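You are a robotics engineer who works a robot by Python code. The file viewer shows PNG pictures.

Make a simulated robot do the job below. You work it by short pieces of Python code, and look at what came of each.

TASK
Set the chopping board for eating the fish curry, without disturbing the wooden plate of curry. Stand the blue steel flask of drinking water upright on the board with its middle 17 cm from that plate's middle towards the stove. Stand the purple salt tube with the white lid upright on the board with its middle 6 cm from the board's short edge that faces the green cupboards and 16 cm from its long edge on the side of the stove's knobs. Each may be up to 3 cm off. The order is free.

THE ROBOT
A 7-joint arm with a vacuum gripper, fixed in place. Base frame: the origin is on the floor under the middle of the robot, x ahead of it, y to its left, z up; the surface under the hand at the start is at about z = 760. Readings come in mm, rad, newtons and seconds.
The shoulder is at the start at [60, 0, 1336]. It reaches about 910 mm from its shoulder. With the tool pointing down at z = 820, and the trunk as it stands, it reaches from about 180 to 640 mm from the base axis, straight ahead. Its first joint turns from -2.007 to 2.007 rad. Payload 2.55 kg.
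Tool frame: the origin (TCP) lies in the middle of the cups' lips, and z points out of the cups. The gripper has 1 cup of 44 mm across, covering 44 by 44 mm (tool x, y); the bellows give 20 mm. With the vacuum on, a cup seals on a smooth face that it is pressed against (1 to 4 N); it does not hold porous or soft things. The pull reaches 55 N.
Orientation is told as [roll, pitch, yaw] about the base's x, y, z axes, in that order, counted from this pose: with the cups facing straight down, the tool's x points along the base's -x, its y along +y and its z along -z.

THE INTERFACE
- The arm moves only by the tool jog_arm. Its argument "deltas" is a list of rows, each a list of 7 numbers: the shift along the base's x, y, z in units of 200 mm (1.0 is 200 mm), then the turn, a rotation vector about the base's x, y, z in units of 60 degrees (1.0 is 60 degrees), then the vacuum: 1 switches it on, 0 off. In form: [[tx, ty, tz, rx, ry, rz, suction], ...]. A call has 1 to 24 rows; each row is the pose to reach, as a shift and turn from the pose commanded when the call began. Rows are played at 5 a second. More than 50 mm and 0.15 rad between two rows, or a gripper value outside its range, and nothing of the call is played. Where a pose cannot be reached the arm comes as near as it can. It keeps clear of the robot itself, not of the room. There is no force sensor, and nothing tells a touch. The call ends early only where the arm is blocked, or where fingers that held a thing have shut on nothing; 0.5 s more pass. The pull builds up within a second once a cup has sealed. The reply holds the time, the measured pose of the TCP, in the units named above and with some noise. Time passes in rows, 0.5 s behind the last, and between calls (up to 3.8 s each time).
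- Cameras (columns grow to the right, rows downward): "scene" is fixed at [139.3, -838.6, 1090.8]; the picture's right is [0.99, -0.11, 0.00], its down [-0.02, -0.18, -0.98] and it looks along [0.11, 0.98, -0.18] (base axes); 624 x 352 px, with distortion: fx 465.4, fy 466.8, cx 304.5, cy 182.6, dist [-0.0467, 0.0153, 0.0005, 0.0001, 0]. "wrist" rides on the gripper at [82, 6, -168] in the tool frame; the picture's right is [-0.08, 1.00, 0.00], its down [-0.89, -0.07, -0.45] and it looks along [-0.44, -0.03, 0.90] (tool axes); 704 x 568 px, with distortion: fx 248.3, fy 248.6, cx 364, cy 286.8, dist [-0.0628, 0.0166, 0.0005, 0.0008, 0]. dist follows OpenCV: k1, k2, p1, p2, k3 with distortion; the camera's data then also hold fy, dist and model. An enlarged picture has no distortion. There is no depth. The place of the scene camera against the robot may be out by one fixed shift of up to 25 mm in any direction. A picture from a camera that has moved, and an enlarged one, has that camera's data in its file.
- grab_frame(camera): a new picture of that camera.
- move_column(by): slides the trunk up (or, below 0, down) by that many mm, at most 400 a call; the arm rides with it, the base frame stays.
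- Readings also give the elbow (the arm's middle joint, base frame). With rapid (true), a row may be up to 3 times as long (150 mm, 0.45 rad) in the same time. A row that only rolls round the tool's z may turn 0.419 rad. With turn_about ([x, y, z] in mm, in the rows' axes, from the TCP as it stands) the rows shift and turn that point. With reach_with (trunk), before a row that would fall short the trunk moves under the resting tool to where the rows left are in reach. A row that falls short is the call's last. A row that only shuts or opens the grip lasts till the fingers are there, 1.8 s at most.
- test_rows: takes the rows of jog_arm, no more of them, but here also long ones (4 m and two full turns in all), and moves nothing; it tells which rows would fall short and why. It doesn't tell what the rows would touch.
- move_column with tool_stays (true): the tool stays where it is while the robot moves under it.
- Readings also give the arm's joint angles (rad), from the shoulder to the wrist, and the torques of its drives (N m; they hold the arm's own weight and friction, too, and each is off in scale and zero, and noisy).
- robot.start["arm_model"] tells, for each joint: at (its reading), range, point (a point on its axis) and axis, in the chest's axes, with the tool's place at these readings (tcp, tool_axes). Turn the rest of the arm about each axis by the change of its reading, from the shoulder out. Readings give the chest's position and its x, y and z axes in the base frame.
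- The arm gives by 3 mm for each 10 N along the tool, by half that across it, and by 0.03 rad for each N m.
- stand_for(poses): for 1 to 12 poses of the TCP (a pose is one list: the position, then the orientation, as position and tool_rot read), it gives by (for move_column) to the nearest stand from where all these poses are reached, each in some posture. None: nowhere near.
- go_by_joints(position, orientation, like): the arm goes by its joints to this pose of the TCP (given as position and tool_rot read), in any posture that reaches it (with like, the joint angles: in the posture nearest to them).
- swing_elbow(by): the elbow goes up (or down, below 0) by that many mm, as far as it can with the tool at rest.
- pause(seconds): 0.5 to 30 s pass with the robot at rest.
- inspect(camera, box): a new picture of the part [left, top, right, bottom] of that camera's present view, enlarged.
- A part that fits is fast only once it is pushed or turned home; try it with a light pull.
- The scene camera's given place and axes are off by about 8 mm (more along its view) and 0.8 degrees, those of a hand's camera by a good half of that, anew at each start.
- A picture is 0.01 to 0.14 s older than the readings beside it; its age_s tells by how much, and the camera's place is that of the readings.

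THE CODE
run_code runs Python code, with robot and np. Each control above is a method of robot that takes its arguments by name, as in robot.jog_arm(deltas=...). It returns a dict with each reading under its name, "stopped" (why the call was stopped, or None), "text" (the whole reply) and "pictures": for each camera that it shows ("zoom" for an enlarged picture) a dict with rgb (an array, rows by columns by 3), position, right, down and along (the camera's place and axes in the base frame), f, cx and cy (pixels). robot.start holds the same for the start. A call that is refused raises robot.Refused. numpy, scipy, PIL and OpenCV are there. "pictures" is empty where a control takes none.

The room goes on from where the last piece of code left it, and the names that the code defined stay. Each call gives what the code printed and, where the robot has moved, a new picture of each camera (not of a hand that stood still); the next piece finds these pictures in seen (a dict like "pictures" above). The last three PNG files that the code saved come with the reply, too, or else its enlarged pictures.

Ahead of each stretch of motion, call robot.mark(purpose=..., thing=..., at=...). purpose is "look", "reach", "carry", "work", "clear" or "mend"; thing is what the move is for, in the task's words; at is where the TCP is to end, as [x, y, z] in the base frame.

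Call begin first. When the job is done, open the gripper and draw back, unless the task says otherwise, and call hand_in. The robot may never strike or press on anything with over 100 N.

Request:
begin()

```text
The code runs in /workdir/runs/start0.
clock: 0.0
position: [346.2, 146.7, 1080.8]
tool_rot: [-0.001, 0.001, 0.001]
joint angles: [-0.469, 0.002, 0.607, 1.96, 0.002, 0.572, 0.469]
joint torques: [-0.33, -6.97, -6.5, -4.39, 0.21, 0.02, -0.05]
elbow: [166.7, 54.2, 1601.5]
trunk travel left (down, up): [-888.0, 102.0]
chest position: [0.2, 1.1, 1336.0]
chest axes: [[1.0, -0.0002, -0.0003], [0.0002, 1.0, -0.0016], [0.0003, 0.0016, 1.0]]
at 0 s; pictures: scene, wrist
```

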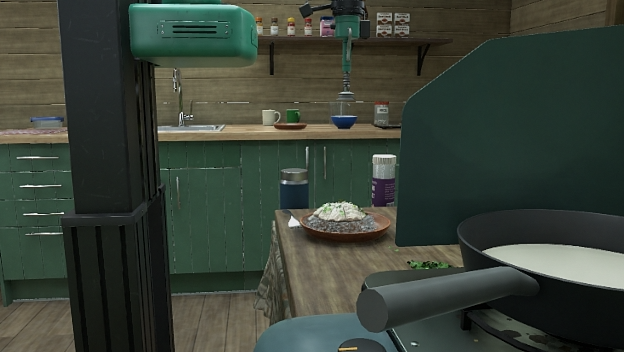

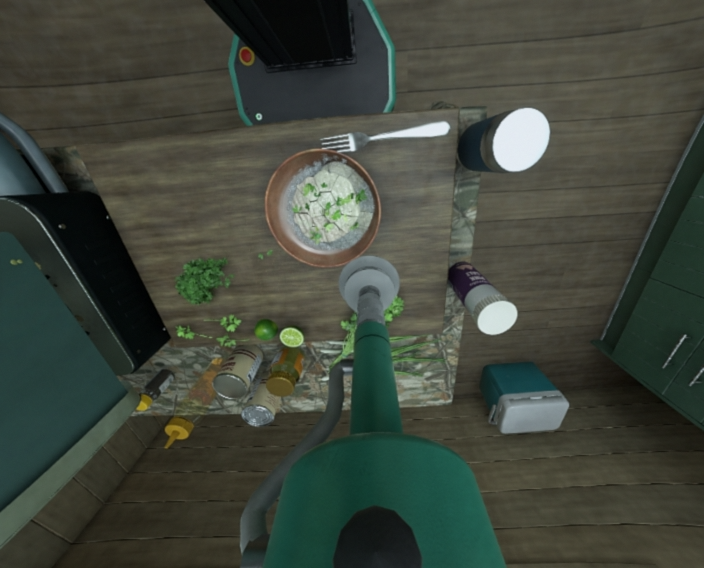

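```python
import cv2
from PIL import Image
print(robot.start.keys())
for k,p in robot.start['pictures'].items():
    print(k,{a:b for a,b in p.items() if a!='rgb'})
print(robot.start['arm_model'])
print(robot.start['text'])
w=robot.start['pictures']['wrist']; s=robot.start['pictures']['scene']
Image.fromarray(w['rgb']).resize((1408,1136),Image.LANCZOS).save('w.png')
r=robot.inspect(camera='scene',box=[250,130,450,290])
print(r['text'])
z=r['pictures']['zoom'];print({a:b for a,b in z.items() if a!='rgb'}, z['rgb'].shape)
Image.fromarray(z['rgb']).save('s.png')
```

```text
dict_keys(['stopped', 'text', 'clock', 'position', 'tool_rot', 'joint angles', 'joint torques', 'elbow', 'trunk travel left (down, up)', 'chest position', 'chest axes', 'pictures', 'arm_model'])
scene {'position': array([ 139.3, -838.6, 1090.8]), 'right': array([ 0.9942, -0.1079,  0.    ]), 'down': array([-0.0197, -0.1815, -0.9832]), 'along': array([ 0.1061,  0.9774, -0.1826]), 'f': 465.4, 'cx': 304.5, 'cy': 182.6, 'fy': 466.8, 'dist': array([-0.0467,  0.0153,  0.0005,  0.0001,  0.    ]), 'model': 'radial', 'age_s': 0.07}
wrist {'position': array([ 265.2,  154.2, 1249. ]), 'right': array([ 7.930e-02,  9.968e-01, -7.000e-04]), 'down': array([ 0.893 , -0.0706,  0.4446]), 'along': array([ 0.4431, -0.036 , -0.8958]), 'f': 248.3, 'cx': 364.0, 'cy': 286.8, 'fy': 248.6, 'dist': array([-0.0628,  0.0166,  0.0005,  0.0008,  0.    ]), 'model': 'radial', 'age_s': 0.017}
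{'at': [-0.47019, 0.00122, 0.60772, 1.95966, 0.00087, 0.57282, 0.46949], 'range': [[-1.95477, 1.95477], [-0.31416, 2.70526], [-0.45379, 1.65806], [0.03491, 2.56563], [-2.86234, 2.86234], [-2.00713, 0.95993], [-3.00197, 3.00197]], 'point': [[59.7, -1.9, -99.8], [59.6, -2.1, 0.2], [59.8, -2.3, 157.1], [165.9, 51.5, 265.5], [241.6, 90.1, 199.9], [345.6, 143.2, 19.3], [345.6, 143.3, -50.7]], 'axis': [[0.0003, 0.0016, -1.0], [-0.453, 0.8915, 0.0013], [-0.453, 0.8915, 0.0013], [-0.453, 0.8915, 0.0013], [0.4836, 0.247, -0.8397], [-0.4523, 0.8919, 0.0018], [0.0002, 0.0021, -1.0]], 'slides': [False, False, False, False, False, False, False], 'tcp': [345.7, 143.8, -253.7], 'tool_axes': [[-1.0, 0.0002, -0.0002], [0.0002, 1.0, 0.0021], [0.0002, 0.0021, -1.0]]}
clock: 0.0
position: [346.2, 146.7, 1080.8]
tool_rot: [-0.001, 0.001, 0.001]
joint angles: [-0.469, 0.002, 0.607, 1.96, 0.002, 0.572, 0.469]
joint torques: [-0.33, -6.97, -6.5, -4.39, 0.21, 0.02, -0.05]
elbow: [166.7, 54.2, 1601.5]
trunk travel left (down, up): [-888.0, 102.0]
chest position: [0.2, 1.1, 1336.0]
chest axes: [[1.0, -0.0002, -0.0003], [0.0002, 1.0, -0.0016], [0.0003, 0.0016, 1.0]]
2.18 times; it has an f, cx and cy of its own
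{'position': array([ 139.3, -838.6, 1090.8]), 'right': array([ 0.9942, -0.1079,  0.    ]), 'down': array([-0.0197, -0.1815, -0.9832]), 'along': array([ 0.1061,  0.9774, -0.1826]), 'f': 1015.4, 'cx': 211.8, 'cy': 115.0, 'age_s': 0.07} (350, 624, 3)
at 0 s; pictures: w.png, s.png
```

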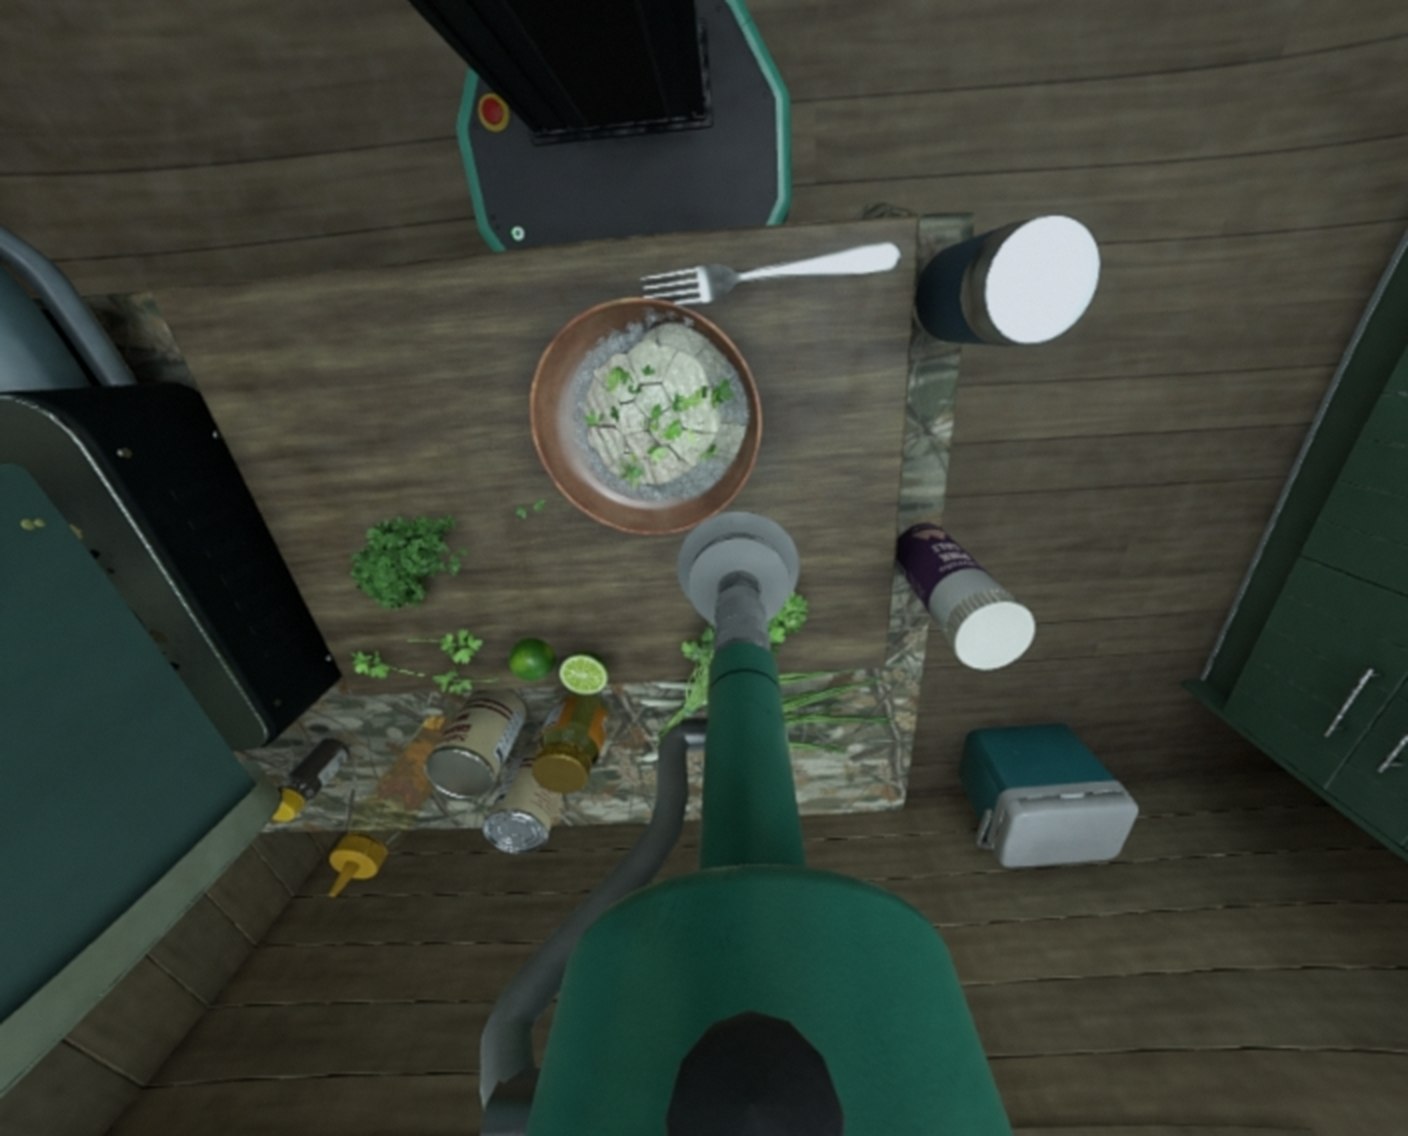

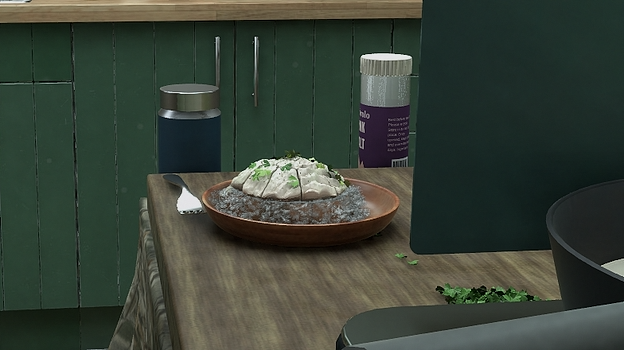

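```python
Z={}
def zoom(cam,box,name):
    r=robot.inspect(camera=cam,box=box); z=r['pictures']['zoom']; Z[name]=z
    Image.fromarray(z['rgb']).save(name+'.png'); print(name,r['text'],z['rgb'].shape,z['f'],z['cx'],z['cy']); return z
zoom('scene',[264,160,368,219],'s_flask')
zoom('scene',[330,148,440,210],'s_salt')
zoom('scene',[240,230,500,352],'s_stove')
```

```text
s_flask 5.95 times; it has an f, cx and cy of its own (350, 624, 3) 2767.8 243.3 134.1
s_salt 5.64 times; it has an f, cx and cy of its own (350, 624, 3) 2623.1 -143.3 195.5
s_stove 2.37 times; it has an f, cx and cy of its own (350, 624, 3) 1104.3 154.0 -84.1
at 0 s; pictures: s_flask.png, s_salt.png, s_stove.png
```

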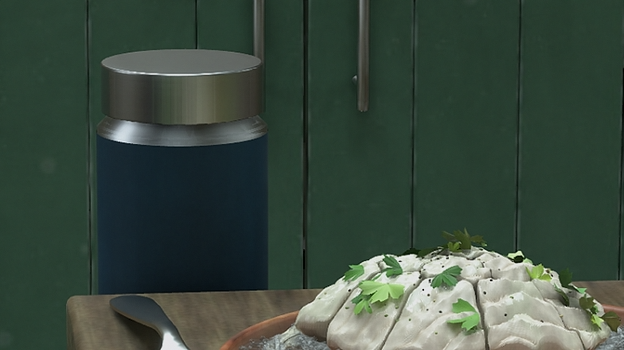

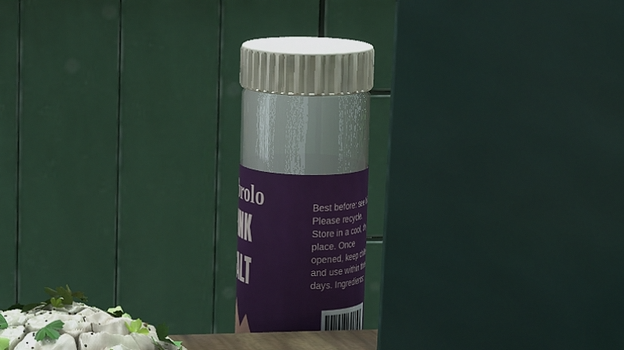

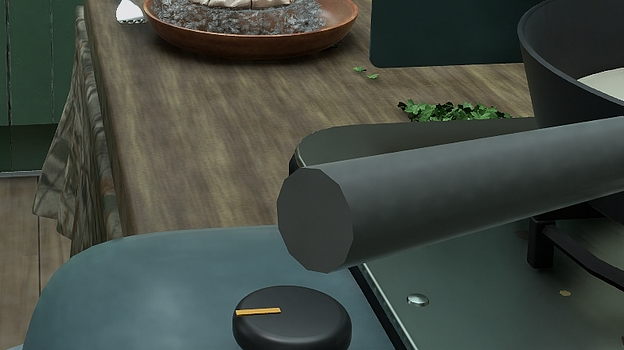

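```python
zoom('wrist',[430,85,570,198],'w_flask')
zoom('wrist',[415,245,555,358],'w_salt')
zoom('wrist',[0,90,260,300],'w_stove')
```

```text
w_flask 4.59 times; it has an f, cx and cy of its own (570, 704, 3) 1140.7 -302.3 982.1
w_salt 4.80 times; it has an f, cx and cy of its own (570, 704, 3) 1192.0 -245.7 211.8
w_stove 2.50 times; it has an f, cx and cy of its own (570, 704, 3) 621.4 967.2 529.8
at 0 s; pictures: w_flask.png, w_salt.png, w_stove.png
```

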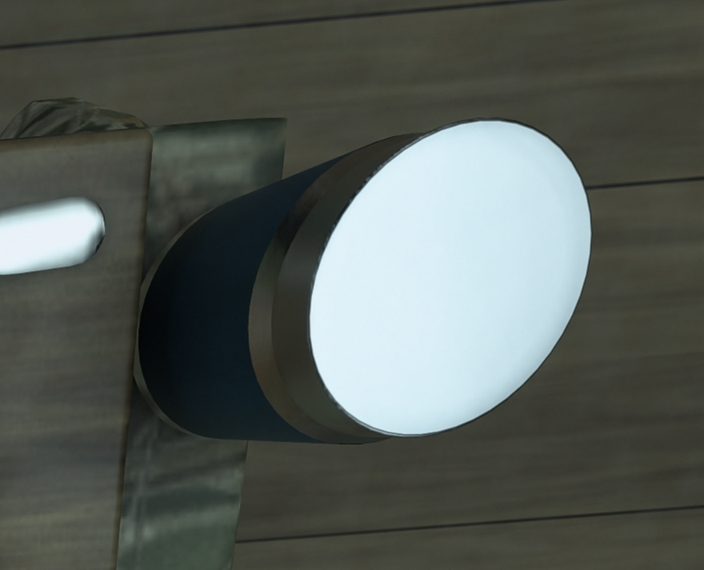

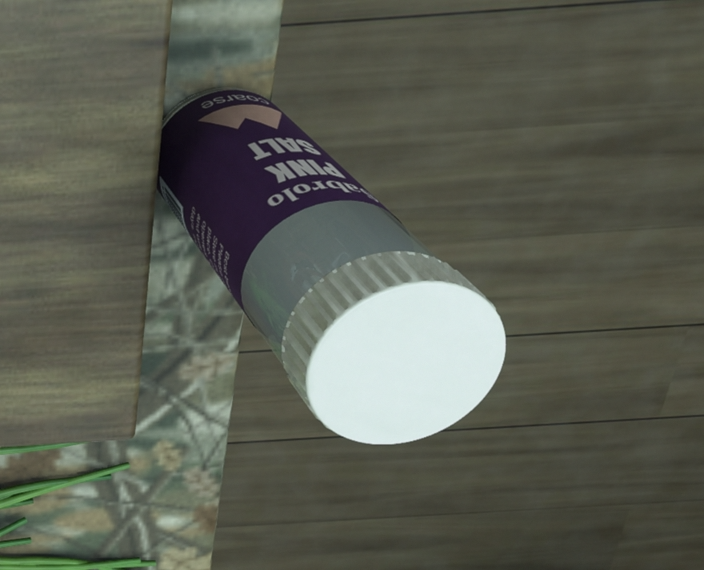

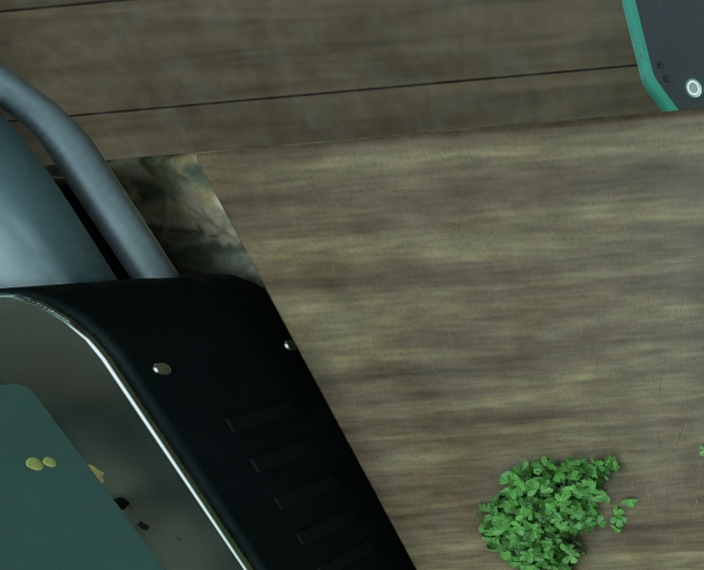

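```python
def ray(p,u,v):
    if 'dist' in p and p.get('dist') is not None:
        K=np.array([[p['f'],0,p['cx']],[0,p.get('fy',p['f']),p['cy']],[0,0,1]])
        x,y=cv2.undistortPointsIter(np.array([[[u,v]]],float),K,np.array(p['dist'],float),None,None,(3,100,1e-9))[0,0]
    else:
        x=(u-p['cx'])/p['f'];y=(v-p['cy'])/p.get('fy',p['f'])
    d=np.array(p['right'])*x+np.array(p['down'])*y+np.array(p['along'])
    return np.array(p['position'],float),d/np.linalg.norm(d)
def onz(p,u,v,z):
    o,d=ray(p,u,v); return o+d*(z-o[2])/d[2]
def proj(p,P):
    P=np.atleast_2d(P)-np.array(p['position']); R=np.array([p['right'],p['down'],p['along']]); Q=P@R.T
    K=np.array([[p['f'],0,p['cx']],[0,p.get('fy',p['f']),p['cy']],[0,0,1]])
    d=np.array(p['dist'],float) if p.get('dist') is not None else np.zeros(5)
    return cv2.projectPoints(Q.astype(float),np.zeros(3),np.zeros(3),K,d)[0][:,0]
def tri(rays):
    A=np.zeros((3,3));b=np.zeros(3)
    for o,d in rays:
        M=np.eye(3)-np.outer(d,d);A+=M;b+=M@o
    X=np.linalg.solve(A,b)
    return X.round(1),[round(np.linalg.norm(np.cross(X-o,d)),1) for o,d in rays]
np.set_printoptions(suppress=True,precision=2)
print('flask',tri([ray(Z['s_flask'],181,62),ray(Z['w_flask'],450,278)]))
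print('salt',tri([ray(Z['s_salt'],307,46),ray(Z['w_salt'],406,362)]))
print('corner',tri([ray(Z['s_flask'],68,297),ray(Z['w_flask'],150,130)]))
for z in (750,760,770):
    print(z,onz(Z['w_flask'],150,130,z),onz(Z['w_salt'],134,436,z),onz(Z['w_stove'],197,154,z),onz(w,170,345,z))
zoom('wrist',[250,135,400,275],'w_plate')
zoom('scene',[290,190,400,250],'s_plate')
zoom('wrist',[340,190,500,360],'w_tgt')
```

```text
flask (array([244.9, 352.8, 900.4]), [np.float64(3.7), np.float64(3.7)])
salt (array([480.7, 338. , 939.3]), [np.float64(4.4), np.float64(4.4)])
corner (array([192.2, 302.6, 808.1]), [np.float64(3.8), np.float64(3.8)])
750 [186.98 321.58 750.  ] [656.05 318.96 750.  ] [ 181.49 -372.66  750.  ] [ 642.71 -392.83  750.  ]
760 [188.55 318.23 760.  ] [648.22 315.66 760.  ] [ 183.16 -362.11  760.  ] [ 635.14 -381.86  760.  ]
770 [190.11 314.87 770.  ] [640.38 312.36 770.  ] [ 184.84 -351.55  770.  ] [ 627.58 -370.9   770.  ]
w_plate 3.92 times; it has an f, cx and cy of its own (570, 704, 3) 973.3 511.3 615.7
s_plate 5.66 times; it has an f, cx and cy of its own (350, 624, 3) 2634.1 82.1 -36.4
w_tgt 3.27 times; it has an f, cx and cy of its own (570, 704, 3) 812.9 163.3 324.9
at 0 s; pictures: w_plate.png, s_plate.png, w_tgt.png
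```

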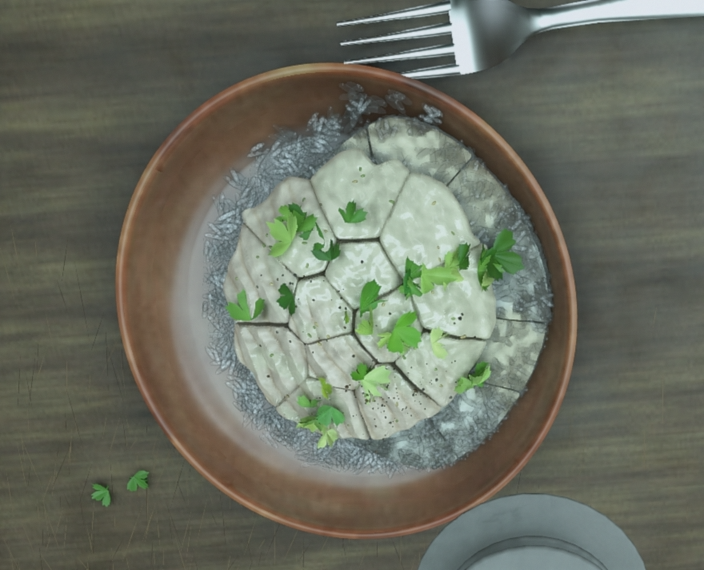

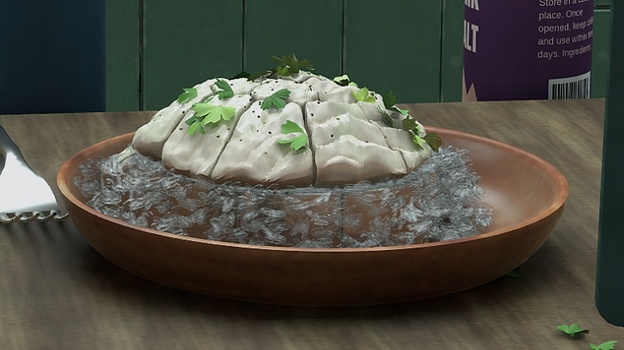

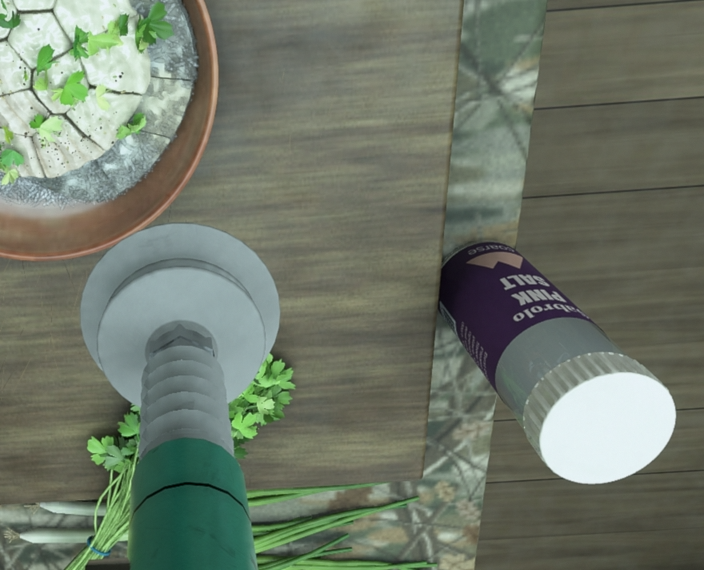

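```python
z=zoom('scene',[294,60,398,119],'s_cup')
print(proj(z,[346.2,146.7,1080.8]))
print(proj(Z['w_tgt'],[346.2,146.7,1080.8]))
z=zoom('scene',[230,195,334,254],'s_corner')
z=zoom('scene',[220,250,324,330],'s_corner2')
```

```text
s_cup 5.90 times; it has an f, cx and cy of its own (350, 624, 3) 2743.9 65.7 724.5
[[342.05 243.25]]
[[159.23 316.55]]
s_corner 5.95 times; it has an f, cx and cy of its own (350, 624, 3) 2767.8 446.1 -73.8
s_corner2 4.35 times; it has an f, cx and cy of its own (350, 624, 3) 2024.4 454.1 -292.7
at 0 s; pictures: s_cup.png, s_corner.png, s_corner2.png
```

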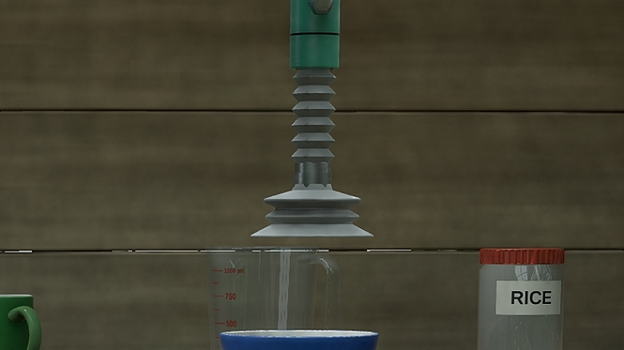

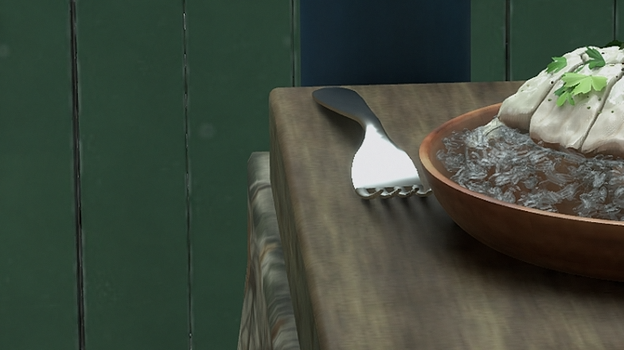

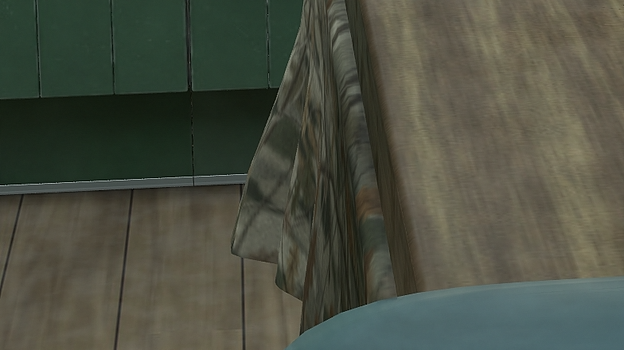

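```python
from scipy.optimize import least_squares
from scipy import ndimage as ndi
def circ(P):
    A=np.c_[2*P[:,0],2*P[:,1],np.ones(len(P))];b=(P[:,:2]**2).sum(1)
    c=np.linalg.lstsq(A,b,rcond=None)[0];r=np.sqrt(c[2]+c[0]**2+c[1]**2)
    f=least_squares(lambda q:np.hypot(P[:,0]-q[0],P[:,1]-q[1])-q[2],[c[0],c[1],r],loss='soft_l1',f_scale=.3)
    return f.x,np.std(f.fun)
def blob(p,seed,th):
    g=p['rgb'].astype(float).mean(2)>th
    L,_=ndi.label(g);m=ndi.binary_fill_holes(L==L[seed[1],seed[0]])
    c=max(cv2.findContours(m.astype(np.uint8),cv2.RETR_EXTERNAL,cv2.CHAIN_APPROX_NONE)[0],key=len)[:,0]
    return c[::max(1,len(c)//40)].astype(float)
def fitc(p,pts,z): return circ(np.array([onz(p,u,v,z) for u,v in pts]))
E={}
E['w_flask']=blob(Z['w_flask'],(450,278),150);E['w_salt']=blob(Z['w_salt'],(406,362),200)
E['w_plate']=np.array([(116,285),(126,215),(160,148),(220,93),(280,69),(335,63),(400,74),(470,110),(530,170),(565,240),(577,315),(565,390),(525,462),(450,520),(370,539),(290,527),(215,487),(160,430),(126,355)],float)
E['s_plate']=np.array([(57,180),(70,160),(100,143),(130,133),(440,128),(500,141),(550,163),(569,188)],float)
print(fitc(Z['w_flask'],E['w_flask'],898),fitc(Z['w_salt'],E['w_salt'],937),fitc(Z['w_plate'],E['w_plate'],835))
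for zz in (825,830,835,840,845): print(zz,fitc(Z['s_plate'],E['s_plate'],zz),fitc(Z['w_plate'],E['w_plate'],zz))
z=zoom('wrist',[312,240,428,334],'w_cup')
print(proj(z,[346.2,146.7,1080.8]))
```

```text
(array([250.08, 353.35,  35.19]), np.float64(0.09616498035180542)) (array([488.96, 339.89,  29.89]), np.float64(0.12180885673058091)) (array([331.19,  80.82,  94.69]), np.float64(0.351577363625747))
825 (array([333.54, 127.89,  97.17]), np.float64(0.546587007464905)) (array([332.79,  79.05,  96.98]), np.float64(0.3603629904250335))
830 (array([329.88, 109.71,  95.34]), np.float64(0.5359361636245981)) (array([331.99,  79.93,  95.83]), np.float64(0.3559686875728092))
835 (array([326.23,  91.53,  93.52]), np.float64(0.5252848989230939)) (array([331.19,  80.82,  94.69]), np.float64(0.351577363625747))
840 (array([322.57,  73.34,  91.69]), np.float64(0.5146334933692344)) (array([330.39,  81.7 ,  93.54]), np.float64(0.3471890801454776))
845 (array([318.92,  55.16,  89.87]), np.float64(0.5039822636293848)) (array([329.6 ,  82.59,  92.4 ]), np.float64(0.34280389928767047))
w_cup 6.03 times; it has an f, cx and cy of its own (570, 704, 3) 1496.3 315.7 283.7
[[308.21 268.33]]
at 0 s; pictures: w_cup.png
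```

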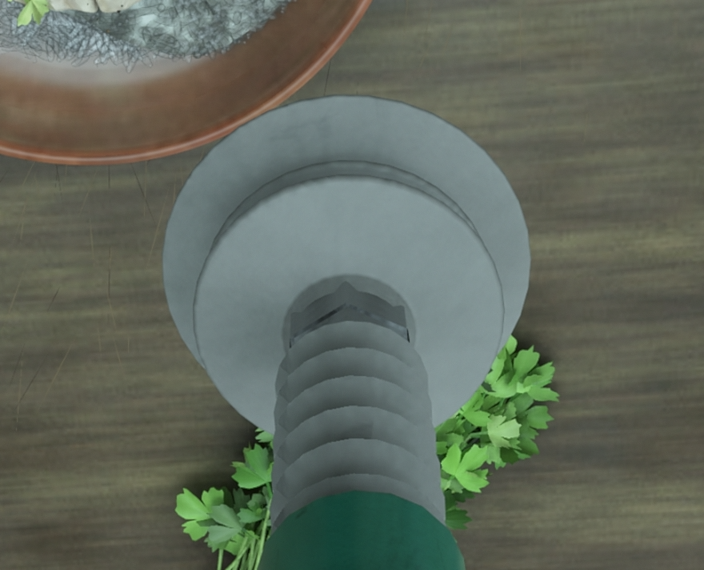

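```python
E['w_cup']=np.array([(163,262),(175,200),(210,149),(270,109),(345,95),(420,109),(480,148),(518,200),(530,258),(522,305),(175,325)],float)
print(fitc(Z['w_cup'],E['w_cup'],1080.8))
P0=np.array(robot.start['position'])
way=[(487,336,1020),(487,336,930),(487,336,1000),(353,240,1000),(353,240,975),(353,240,1020),(250,350,990),(250,350,890),(250,350,990),(250,230,1030),(330,-90,1030),(330,-90,935),(330,-90,1050)]
rows=[list((np.array(p)-P0)/200)+[0,0,0,0] for p in way]
print(robot.test_rows(deltas=rows)['text'])
print(robot.stand_for(poses=[list(p)+[0,0,0] for p in way[:12]])['text'])
# curry top
print(tri([ray(Z['s_plate'],290,55),ray(Z['w_plate'],500,258)]))
print(tri([ray(Z['s_plate'],572,330),ray(Z['w_plate'],138,481)]),tri([ray(Z['s_plate'],603,346),ray(Z['w_plate'],101,494)]))
```

```text
(array([346.73, 151.3 ,  22.93]), np.float64(0.08721344125466071))
would fall short: row 11, 12, 13 (row 11: the arm would meet the robot's body; short by 316.0 mm and 0.0 rad; another posture of the arm reaches the last pose; with reach_with the robot looks for a place from which the rows are in reach)
by: 0.0
(array([316.5, 144.7, 868.7]), [np.float64(10.5), np.float64(10.5)])
(array([392.8, -30.1, 814.8]), [np.float64(3.5), np.float64(3.5)]) (array([397.5, -48.6, 815.4]), [np.float64(3.5), np.float64(3.5)])
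at 0 s; pictures: scene, wrist
```

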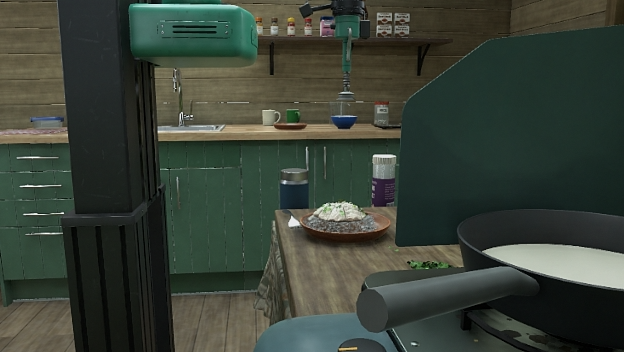

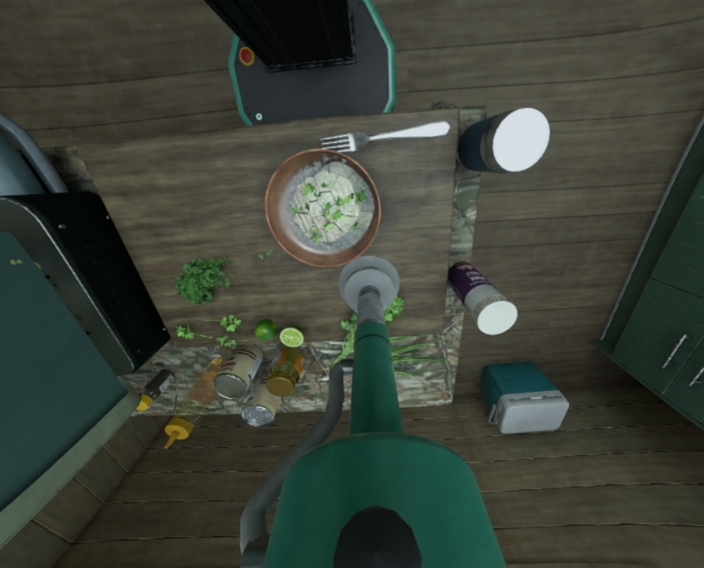

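```python
def test(way,P=P0):
    rows=[list((np.array(p[:3])-P)/200)+[0,0,(p[3]/60 if len(p)>3 else 0),0] for p in way]
    print(robot.test_rows(deltas=rows)['text'])
# flask first
test([(250,350,990),(250,350,890),(250,350,960),(290,290,1020),(325,210,1050),(335,80,1050),(331,-60,1050),(331,-90,1000),(331,-90,935),(331,-90,1000),(400,100,1020),(487,336,1020),(487,336,930),(487,336,1000),(353,240,1000),(353,240,975),(353,240,1070)])
# salt first
test([(487,336,1020),(487,336,930),(487,336,1000),(353,240,1000),(353,240,975),(353,240,1020),(250,350,990),(250,350,890),(250,350,990),(255,230,1020),(300,150,1050),(331,80,1050),(331,-60,1050),(331,-90,1000),(331,-90,935),(330,-90,1050)])
```

```text
every row is in reach
would fall short: row 11 (row 11: the arm would meet the robot's body; short by 78.0 mm and 0.0 rad; another posture of the arm reaches the last pose; with reach_with the robot looks for a place from which the rows are in reach)
at 0 s; pictures: scene, wrist
```

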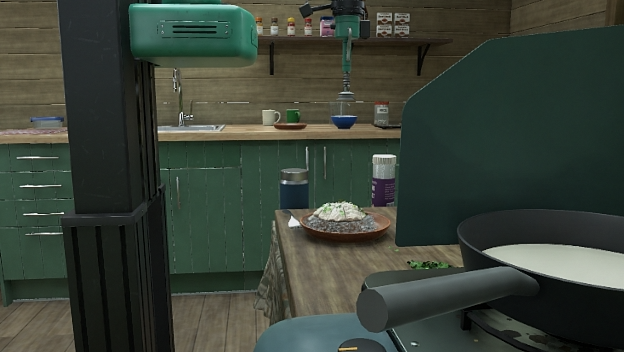

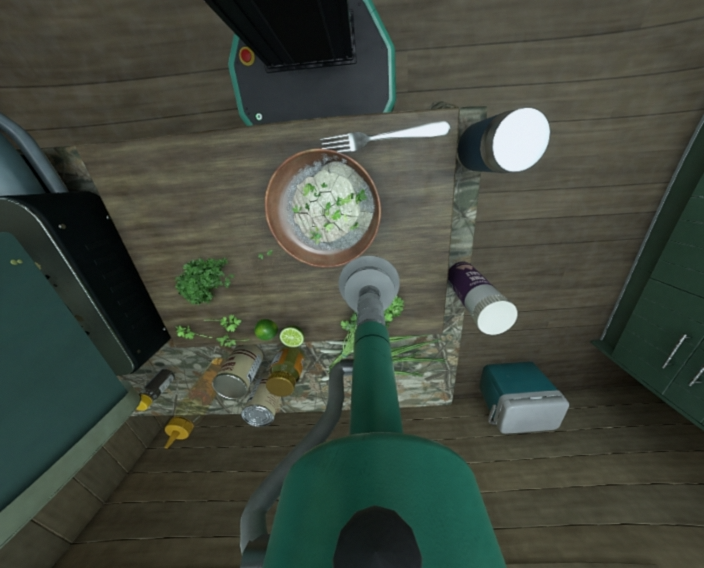

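```python
from scipy.interpolate import PchipInterpolator
cmd=P0.copy()
def path(way,vmax=40,start=None):
    W=np.array([cmd if start is None else start]+[np.array(p,float) for p in way])
    s=np.r_[0,np.cumsum(np.linalg.norm(np.diff(W,axis=0),axis=1))]
    D=PchipInterpolator(s,W)(np.linspace(0,s[-1],1000))
    a=np.r_[0,np.cumsum(np.linalg.norm(np.diff(D,axis=0),axis=1))]
    for n in range(1,60):
        v=np.minimum(1,np.minimum(np.arange(n)+.7,np.arange(n)[::-1]+.5)/2.7)
        st=v/v.sum()*a[-1]
        if st.max()<=vmax*min(1,v.max()+.15):break
    t=np.cumsum(st)
    return np.stack([np.interp(t,a,D[:,i]) for i in range(3)],1)
def mk(pts,suc):
    suc=np.broadcast_to(suc,len(pts))
    return [[float(x) for x in (p-cmd)/200]+[0,0,0,int(s)] for p,s in zip(pts,suc)]
def play(pts,suc):
    global cmd,last
    last=robot.jog_arm(deltas=mk(pts,suc))
    if last['stopped'] is None: cmd=np.array(pts[-1],float)
    print(last['stopped'],'cmd',cmd);print(last['text']);return last
robot.mark(purpose='reach',thing='blue steel flask',at=[250,349,893])
play(path([(250,349,980)],42),0)
zoom('scene',[250,115,390,194],'s_flask2')
zoom('wrist',[300,200,440,330],'w_flask2')
W2=robot.grab_frame(camera='wrist')['pictures']['wrist'];T2=np.array(last['position'])
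Image.fromarray(W2['rgb']).resize((1408,1136),Image.LANCZOS).save('w.png')
```

```text
None cmd [250. 349. 980.]
clock: 3.0
position: [248.9, 349.6, 981.2]
tool_rot: [-0.001, 0.001, 0.001]
joint angles: [-1.07, 0.429, 0.646, 1.599, 0.002, 0.468, 1.07]
joint torques: [-0.47, -11.49, -7.13, -3.6, 0.2, -0.07, -0.06]
elbow: [165.9, 192.1, 1521.2]
joints allow a turn about the tool's z of: [1.92, -4.014]
trunk travel left (down, up): [-888.0, 102.0]
chest position: [0.3, 3.6, 1335.9]
chest axes: [[1.0, 0.0, -0.0001], [0.0, 1.0, -0.0025], [0.0001, 0.0025, 1.0]]
s_flask2 4.43 times; it has an f, cx and cy of its own (350, 624, 3) 2063.9 242.9 299.7
w_flask2 4.34 times; it has an f, cx and cy of its own (570, 704, 3) 1076.9 325.6 381.0
at 3 s; pictures: scene, wrist, s_flask2.png, w_flask2.png, w.png
```

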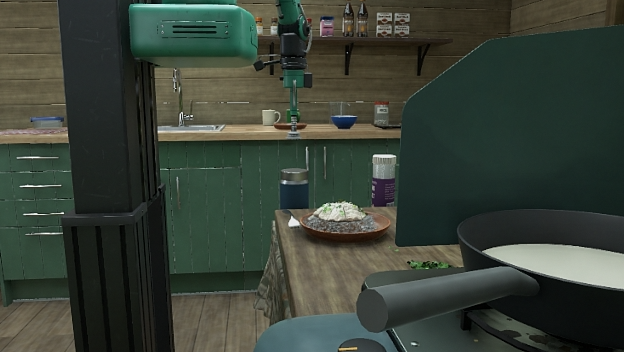

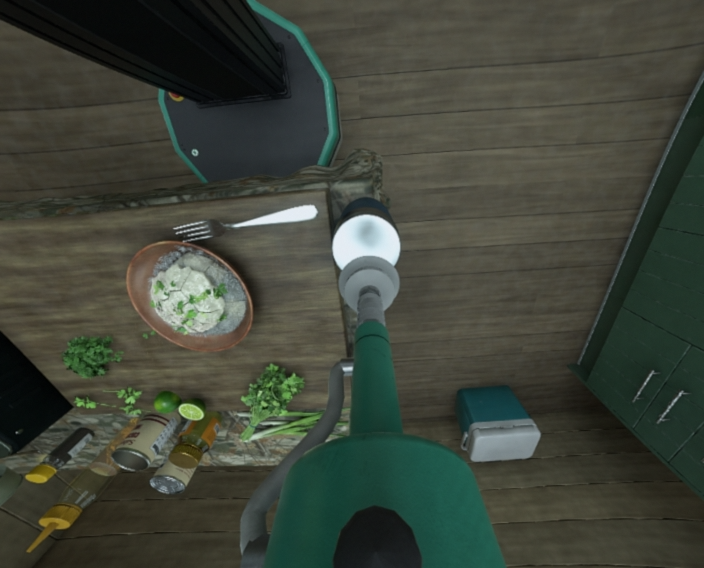

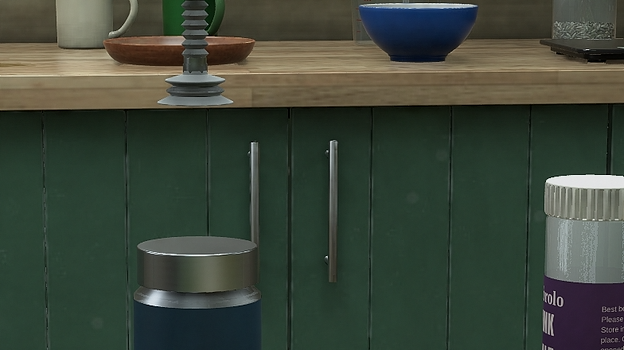

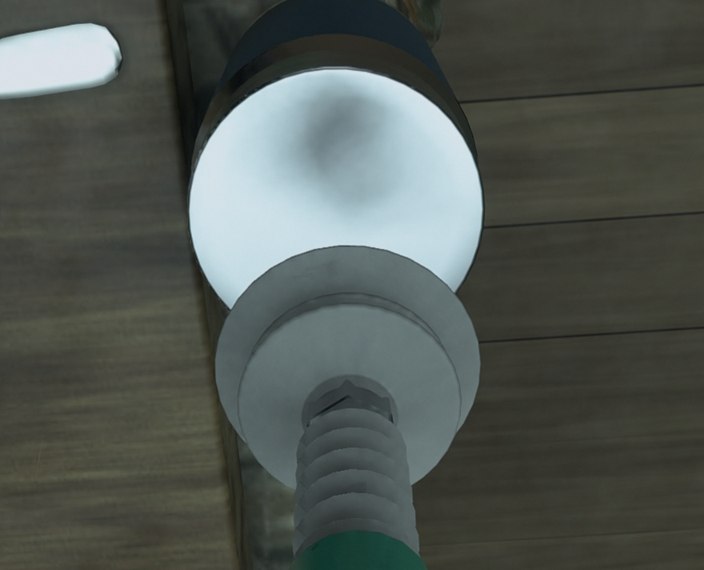

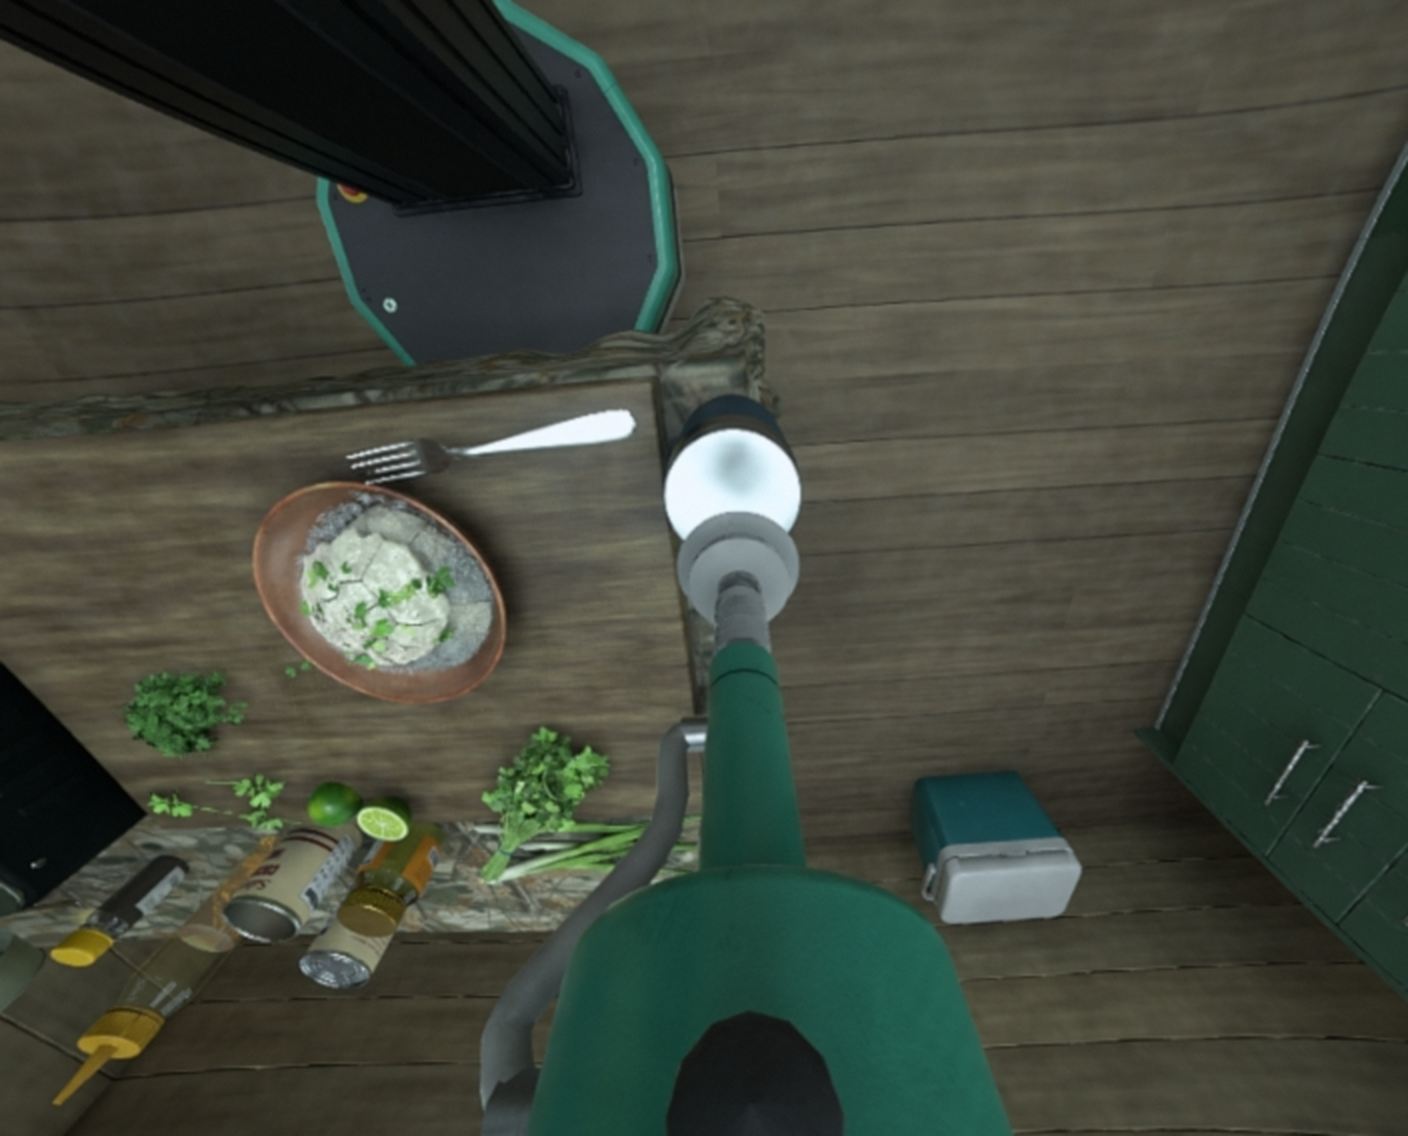

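```python
zoom('wrist',[115,215,270,365],'w_plate2')
zoom('wrist',[280,140,410,245],'w_corner2')
zoom('wrist',[160,180,280,275],'w_fork2')
e=blob(Z['w_flask2'],(240,220),150)
E['w_flask2']=e[np.hypot(e[:,0]-347,(e[:,1]-365)*1.1)>145]
for zz in (890,895,900,905): print(zz,fitc(Z['w_flask'],E['w_flask'],zz),fitc(Z['w_flask2'],E['w_flask2'],zz))
```

```text
w_plate2 3.60 times; it has an f, cx and cy of its own (570, 704, 3) 893.3 996.6 273.1
w_corner2 5.22 times; it has an f, cx and cy of its own (570, 704, 3) 1297.2 455.3 788.2
w_fork2 5.44 times; it has an f, cx and cy of its own (570, 704, 3) 1350.1 1164.4 621.6
890 (array([249.73, 357.89,  35.99]), np.float64(0.09835802207805873)) (array([252.12, 350.93,  36.47]), np.float64(0.11071740536755831))
895 (array([249.95, 355.05,  35.49]), np.float64(0.09698735997054062)) (array([250.51, 351.02,  35.77]), np.float64(0.10858557748251675))
900 (array([250.16, 352.21,  34.99]), np.float64(0.09561673458237793)) (array([248.9 , 351.11,  35.06]), np.float64(0.106453758021334))
905 (array([250.38, 349.38,  34.48]), np.float64(0.09424614558225654)) (array([247.29, 351.21,  34.36]), np.float64(0.10432194729140466))
at 3 s; pictures: w_plate2.png, w_corner2.png, w_fork2.png
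```

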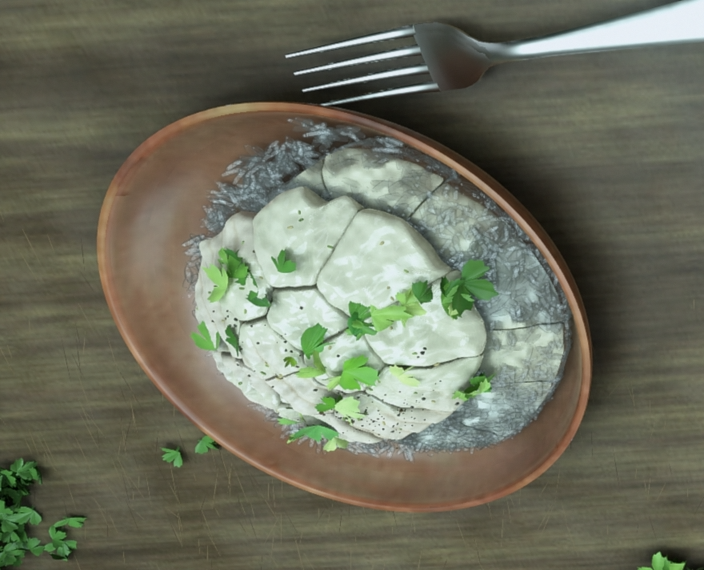

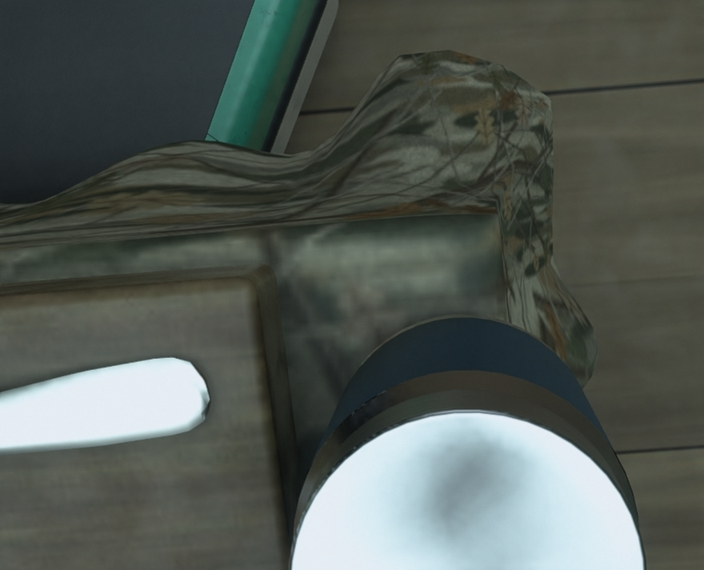

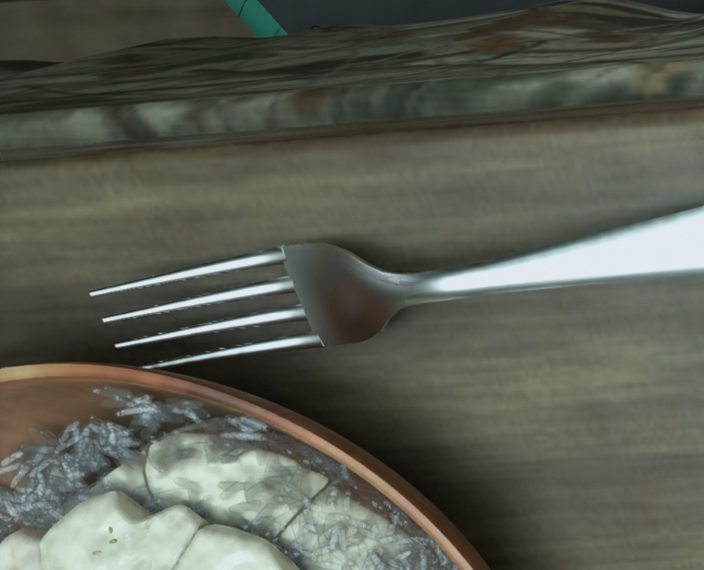

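```python
from scipy.spatial.transform import Rotation as Rot
E['w_plate2']=np.array([(97,250),(108,188),(145,142),(200,112),(265,101),(340,109),(420,135),(490,178),(550,240),(585,310),(592,365),(578,430),(535,480),(480,505),(420,512),(340,501),(260,469),(190,422),(135,360),(106,300)],float)
def cor(p,q):
    R=Rot.from_rotvec(q[3:]).as_matrix();p2=dict(p)
    p2['position']=np.array(p['position'])+q[:3]
    for k in('right','down','along'):p2[k]=R@np.array(p[k])
    return p2
PT={'leaf1':[('w_plate',138,481),('w_plate2',206,445),('s_plate',572,330)],
    'leaf2':[('w_plate',101,494),('w_plate2',172,457),('s_plate',603,346)],
    'tine1':[('w_plate',337,24),('w_fork2',90,294)],'tine2':[('w_plate',341,44),('w_fork2',103,320)],
    'corner':[('w_flask',150,130),('w_corner2',262,276),('s_corner',271,90)],
    'tcorner':[('w_flask',287,118),('w_corner2',499,211),('s_corner',250,153)],
    'flask':[('s_flask',181,62),('s_flask2',197,246)],'salt':[('s_salt',307,46)],'plate':[]}
CI={'flask':['w_flask','w_flask2'],'salt':['w_salt'],'plate':['w_plate','w_plate2']}
KN=[('s_cup',312.5,236,P0),('s_flask2',195,102.5,T2)]
X0={'leaf1':(400,-35,805),'leaf2':(400,-55,805),'tine1':(220,80,810),'tine2':(230,80,810),'corner':(195,300,800),'tcorner':(180,375,760),'flask':(250,350,900),'salt':(487,336,937),'plate':(331,78,835)}
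def solve():
    global QW,QS,X
    names=list(PT);cn=list(CI)
    def f(x):
        qw,qs=x[:6],x[6:12];Xs=dict(zip(names,x[12:12+3*len(names)].reshape(-1,3)));rr=dict(zip(cn,x[12+3*len(names):]))
        C=lambda n:cor(Z[n],qw if n[0]=='w' else qs)
        r=list(qw[:3]/4)+list(qw[3:]/.007)+list(qs[:3]/15)+list(qs[3:]/.012)
        for n in names:
            for c,u,v in PT[n]: r+=list((proj(C(c),Xs[n])[0]-(u,v))/(4 if 'corner' in n else 2))
        for c,u,v,P in KN: r+=list((proj(C(c),P)[0]-(u,v))/2)
        for n in cn:
            for c in CI[n]:
                q,_=fitc(C(c),E[c][::2],Xs[n][2]); r+=list((q[:2]-Xs[n][:2])/.8)+[(q[2]-rr[n])/.3]
        q,_=fitc(C('w_cup'),E['w_cup'],P0[2]); r+=list((q[:2]-P0[:2])/.3)+[(q[2]-22)/.3]
        return np.array(r)
    x0=np.r_[np.zeros(12),np.ravel([X0[n] for n in names]),[35,30,95]]
    o=least_squares(f,x0,x_scale=np.r_[[1,1,1,.002,.002,.002]*2,np.ones(len(x0)-12)],jac=lambda x:np.array([(f(x+h)-f(x-h))/(2*h.sum()) for h in np.diag(np.r_[[.1,.1,.1,.0002,.0002,.0002]*2,np.ones(len(x0)-12)*.1])]).T,max_nfev=8)
    QW,QS=o.x[:6],o.x[6:12];X=dict(zip(names,o.x[12:12+3*len(names)].reshape(-1,3)))
    print(o.cost,QW[:3],np.degrees(QW[3:]),QS[:3],np.degrees(QS[3:]),o.x[-3:]);[print(k,v) for k,v in X.items()]
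solve()
cw=lambda n:cor(Z[n],QW); cs=lambda n:cor(Z[n],QS)
zb=X['corner'][2]
print(onz(cw('w_flask'),150,130,zb),onz(cw('w_salt'),134,436,zb),onz(cw('w_stove'),197,154,zb),onz(cor(w,QW),170,345,zb))
```

```text
6.6733982610624825 [ 2.45 -5.97 -4.62] [0.27 0.23 0.4 ] [  3.62 -18.41  -0.22] [-0.09  0.19 -0.19] [34.93 29.96 94.78]
leaf1 [399.16 -35.23 806.56]
leaf2 [404.1  -53.76 807.06]
tine1 [224.8   87.34 818.37]
tine2 [231.2   87.79 818.32]
corner [195.55 300.11 801.34]
tcorner [187.64 361.2  757.46]
flask [249.72 347.32 896.55]
salt [489.32 337.46 931.61]
plate [332.24  77.47 829.93]
[195.25 298.78 801.34] [611.36 298.77 801.34] [ 195.11 -315.96  801.34] [ 601.68 -329.13  801.34]
at 3 s; pictures: none, as the robot has not moved
```

```python
robot.mark(purpose='reach',thing='blue steel flask',at=[250,347,890])
pts=path([(250.5,347,889.5)],26)
suc=[0]*(len(pts)-2)+[1,1]
play(pts,suc)
zoom('scene',[250,140,390,219],'s_flask3')
zoom('wrist',[290,200,450,350],'w_flask3')
```

```text
None cmd [250.5 347.  889.5]
clock: 4.5
position: [251.0, 345.8, 896.8]
tool_rot: [-0.006, 0.001, 0.0]
joint angles: [-1.063, 0.674, 0.689, 1.442, -0.002, 0.34, 1.063]
joint torques: [2.92, 14.24, 13.39, 7.62, -0.42, 1.9, -0.01]
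elbow: [186.4, 225.3, 1458.0]
joints allow a turn about the tool's z of: [1.92, -4.014]
trunk travel left (down, up): [-888.0, 102.0]
chest position: [-3.0, 1.0, 1335.5]
chest axes: [[1.0, -0.0001, 0.0024], [0.0001, 1.0, -0.0007], [-0.0024, 0.0007, 1.0]]
s_flask3 4.44 times; it has an f, cx and cy of its own (350, 624, 3) 2066.1 242.8 188.8
w_flask3 3.75 times; it has an f, cx and cy of its own (570, 704, 3) 931.8 329.0 330.1
at 4 s; pictures: scene, wrist, s_flask3.png, w_flask3.png
```

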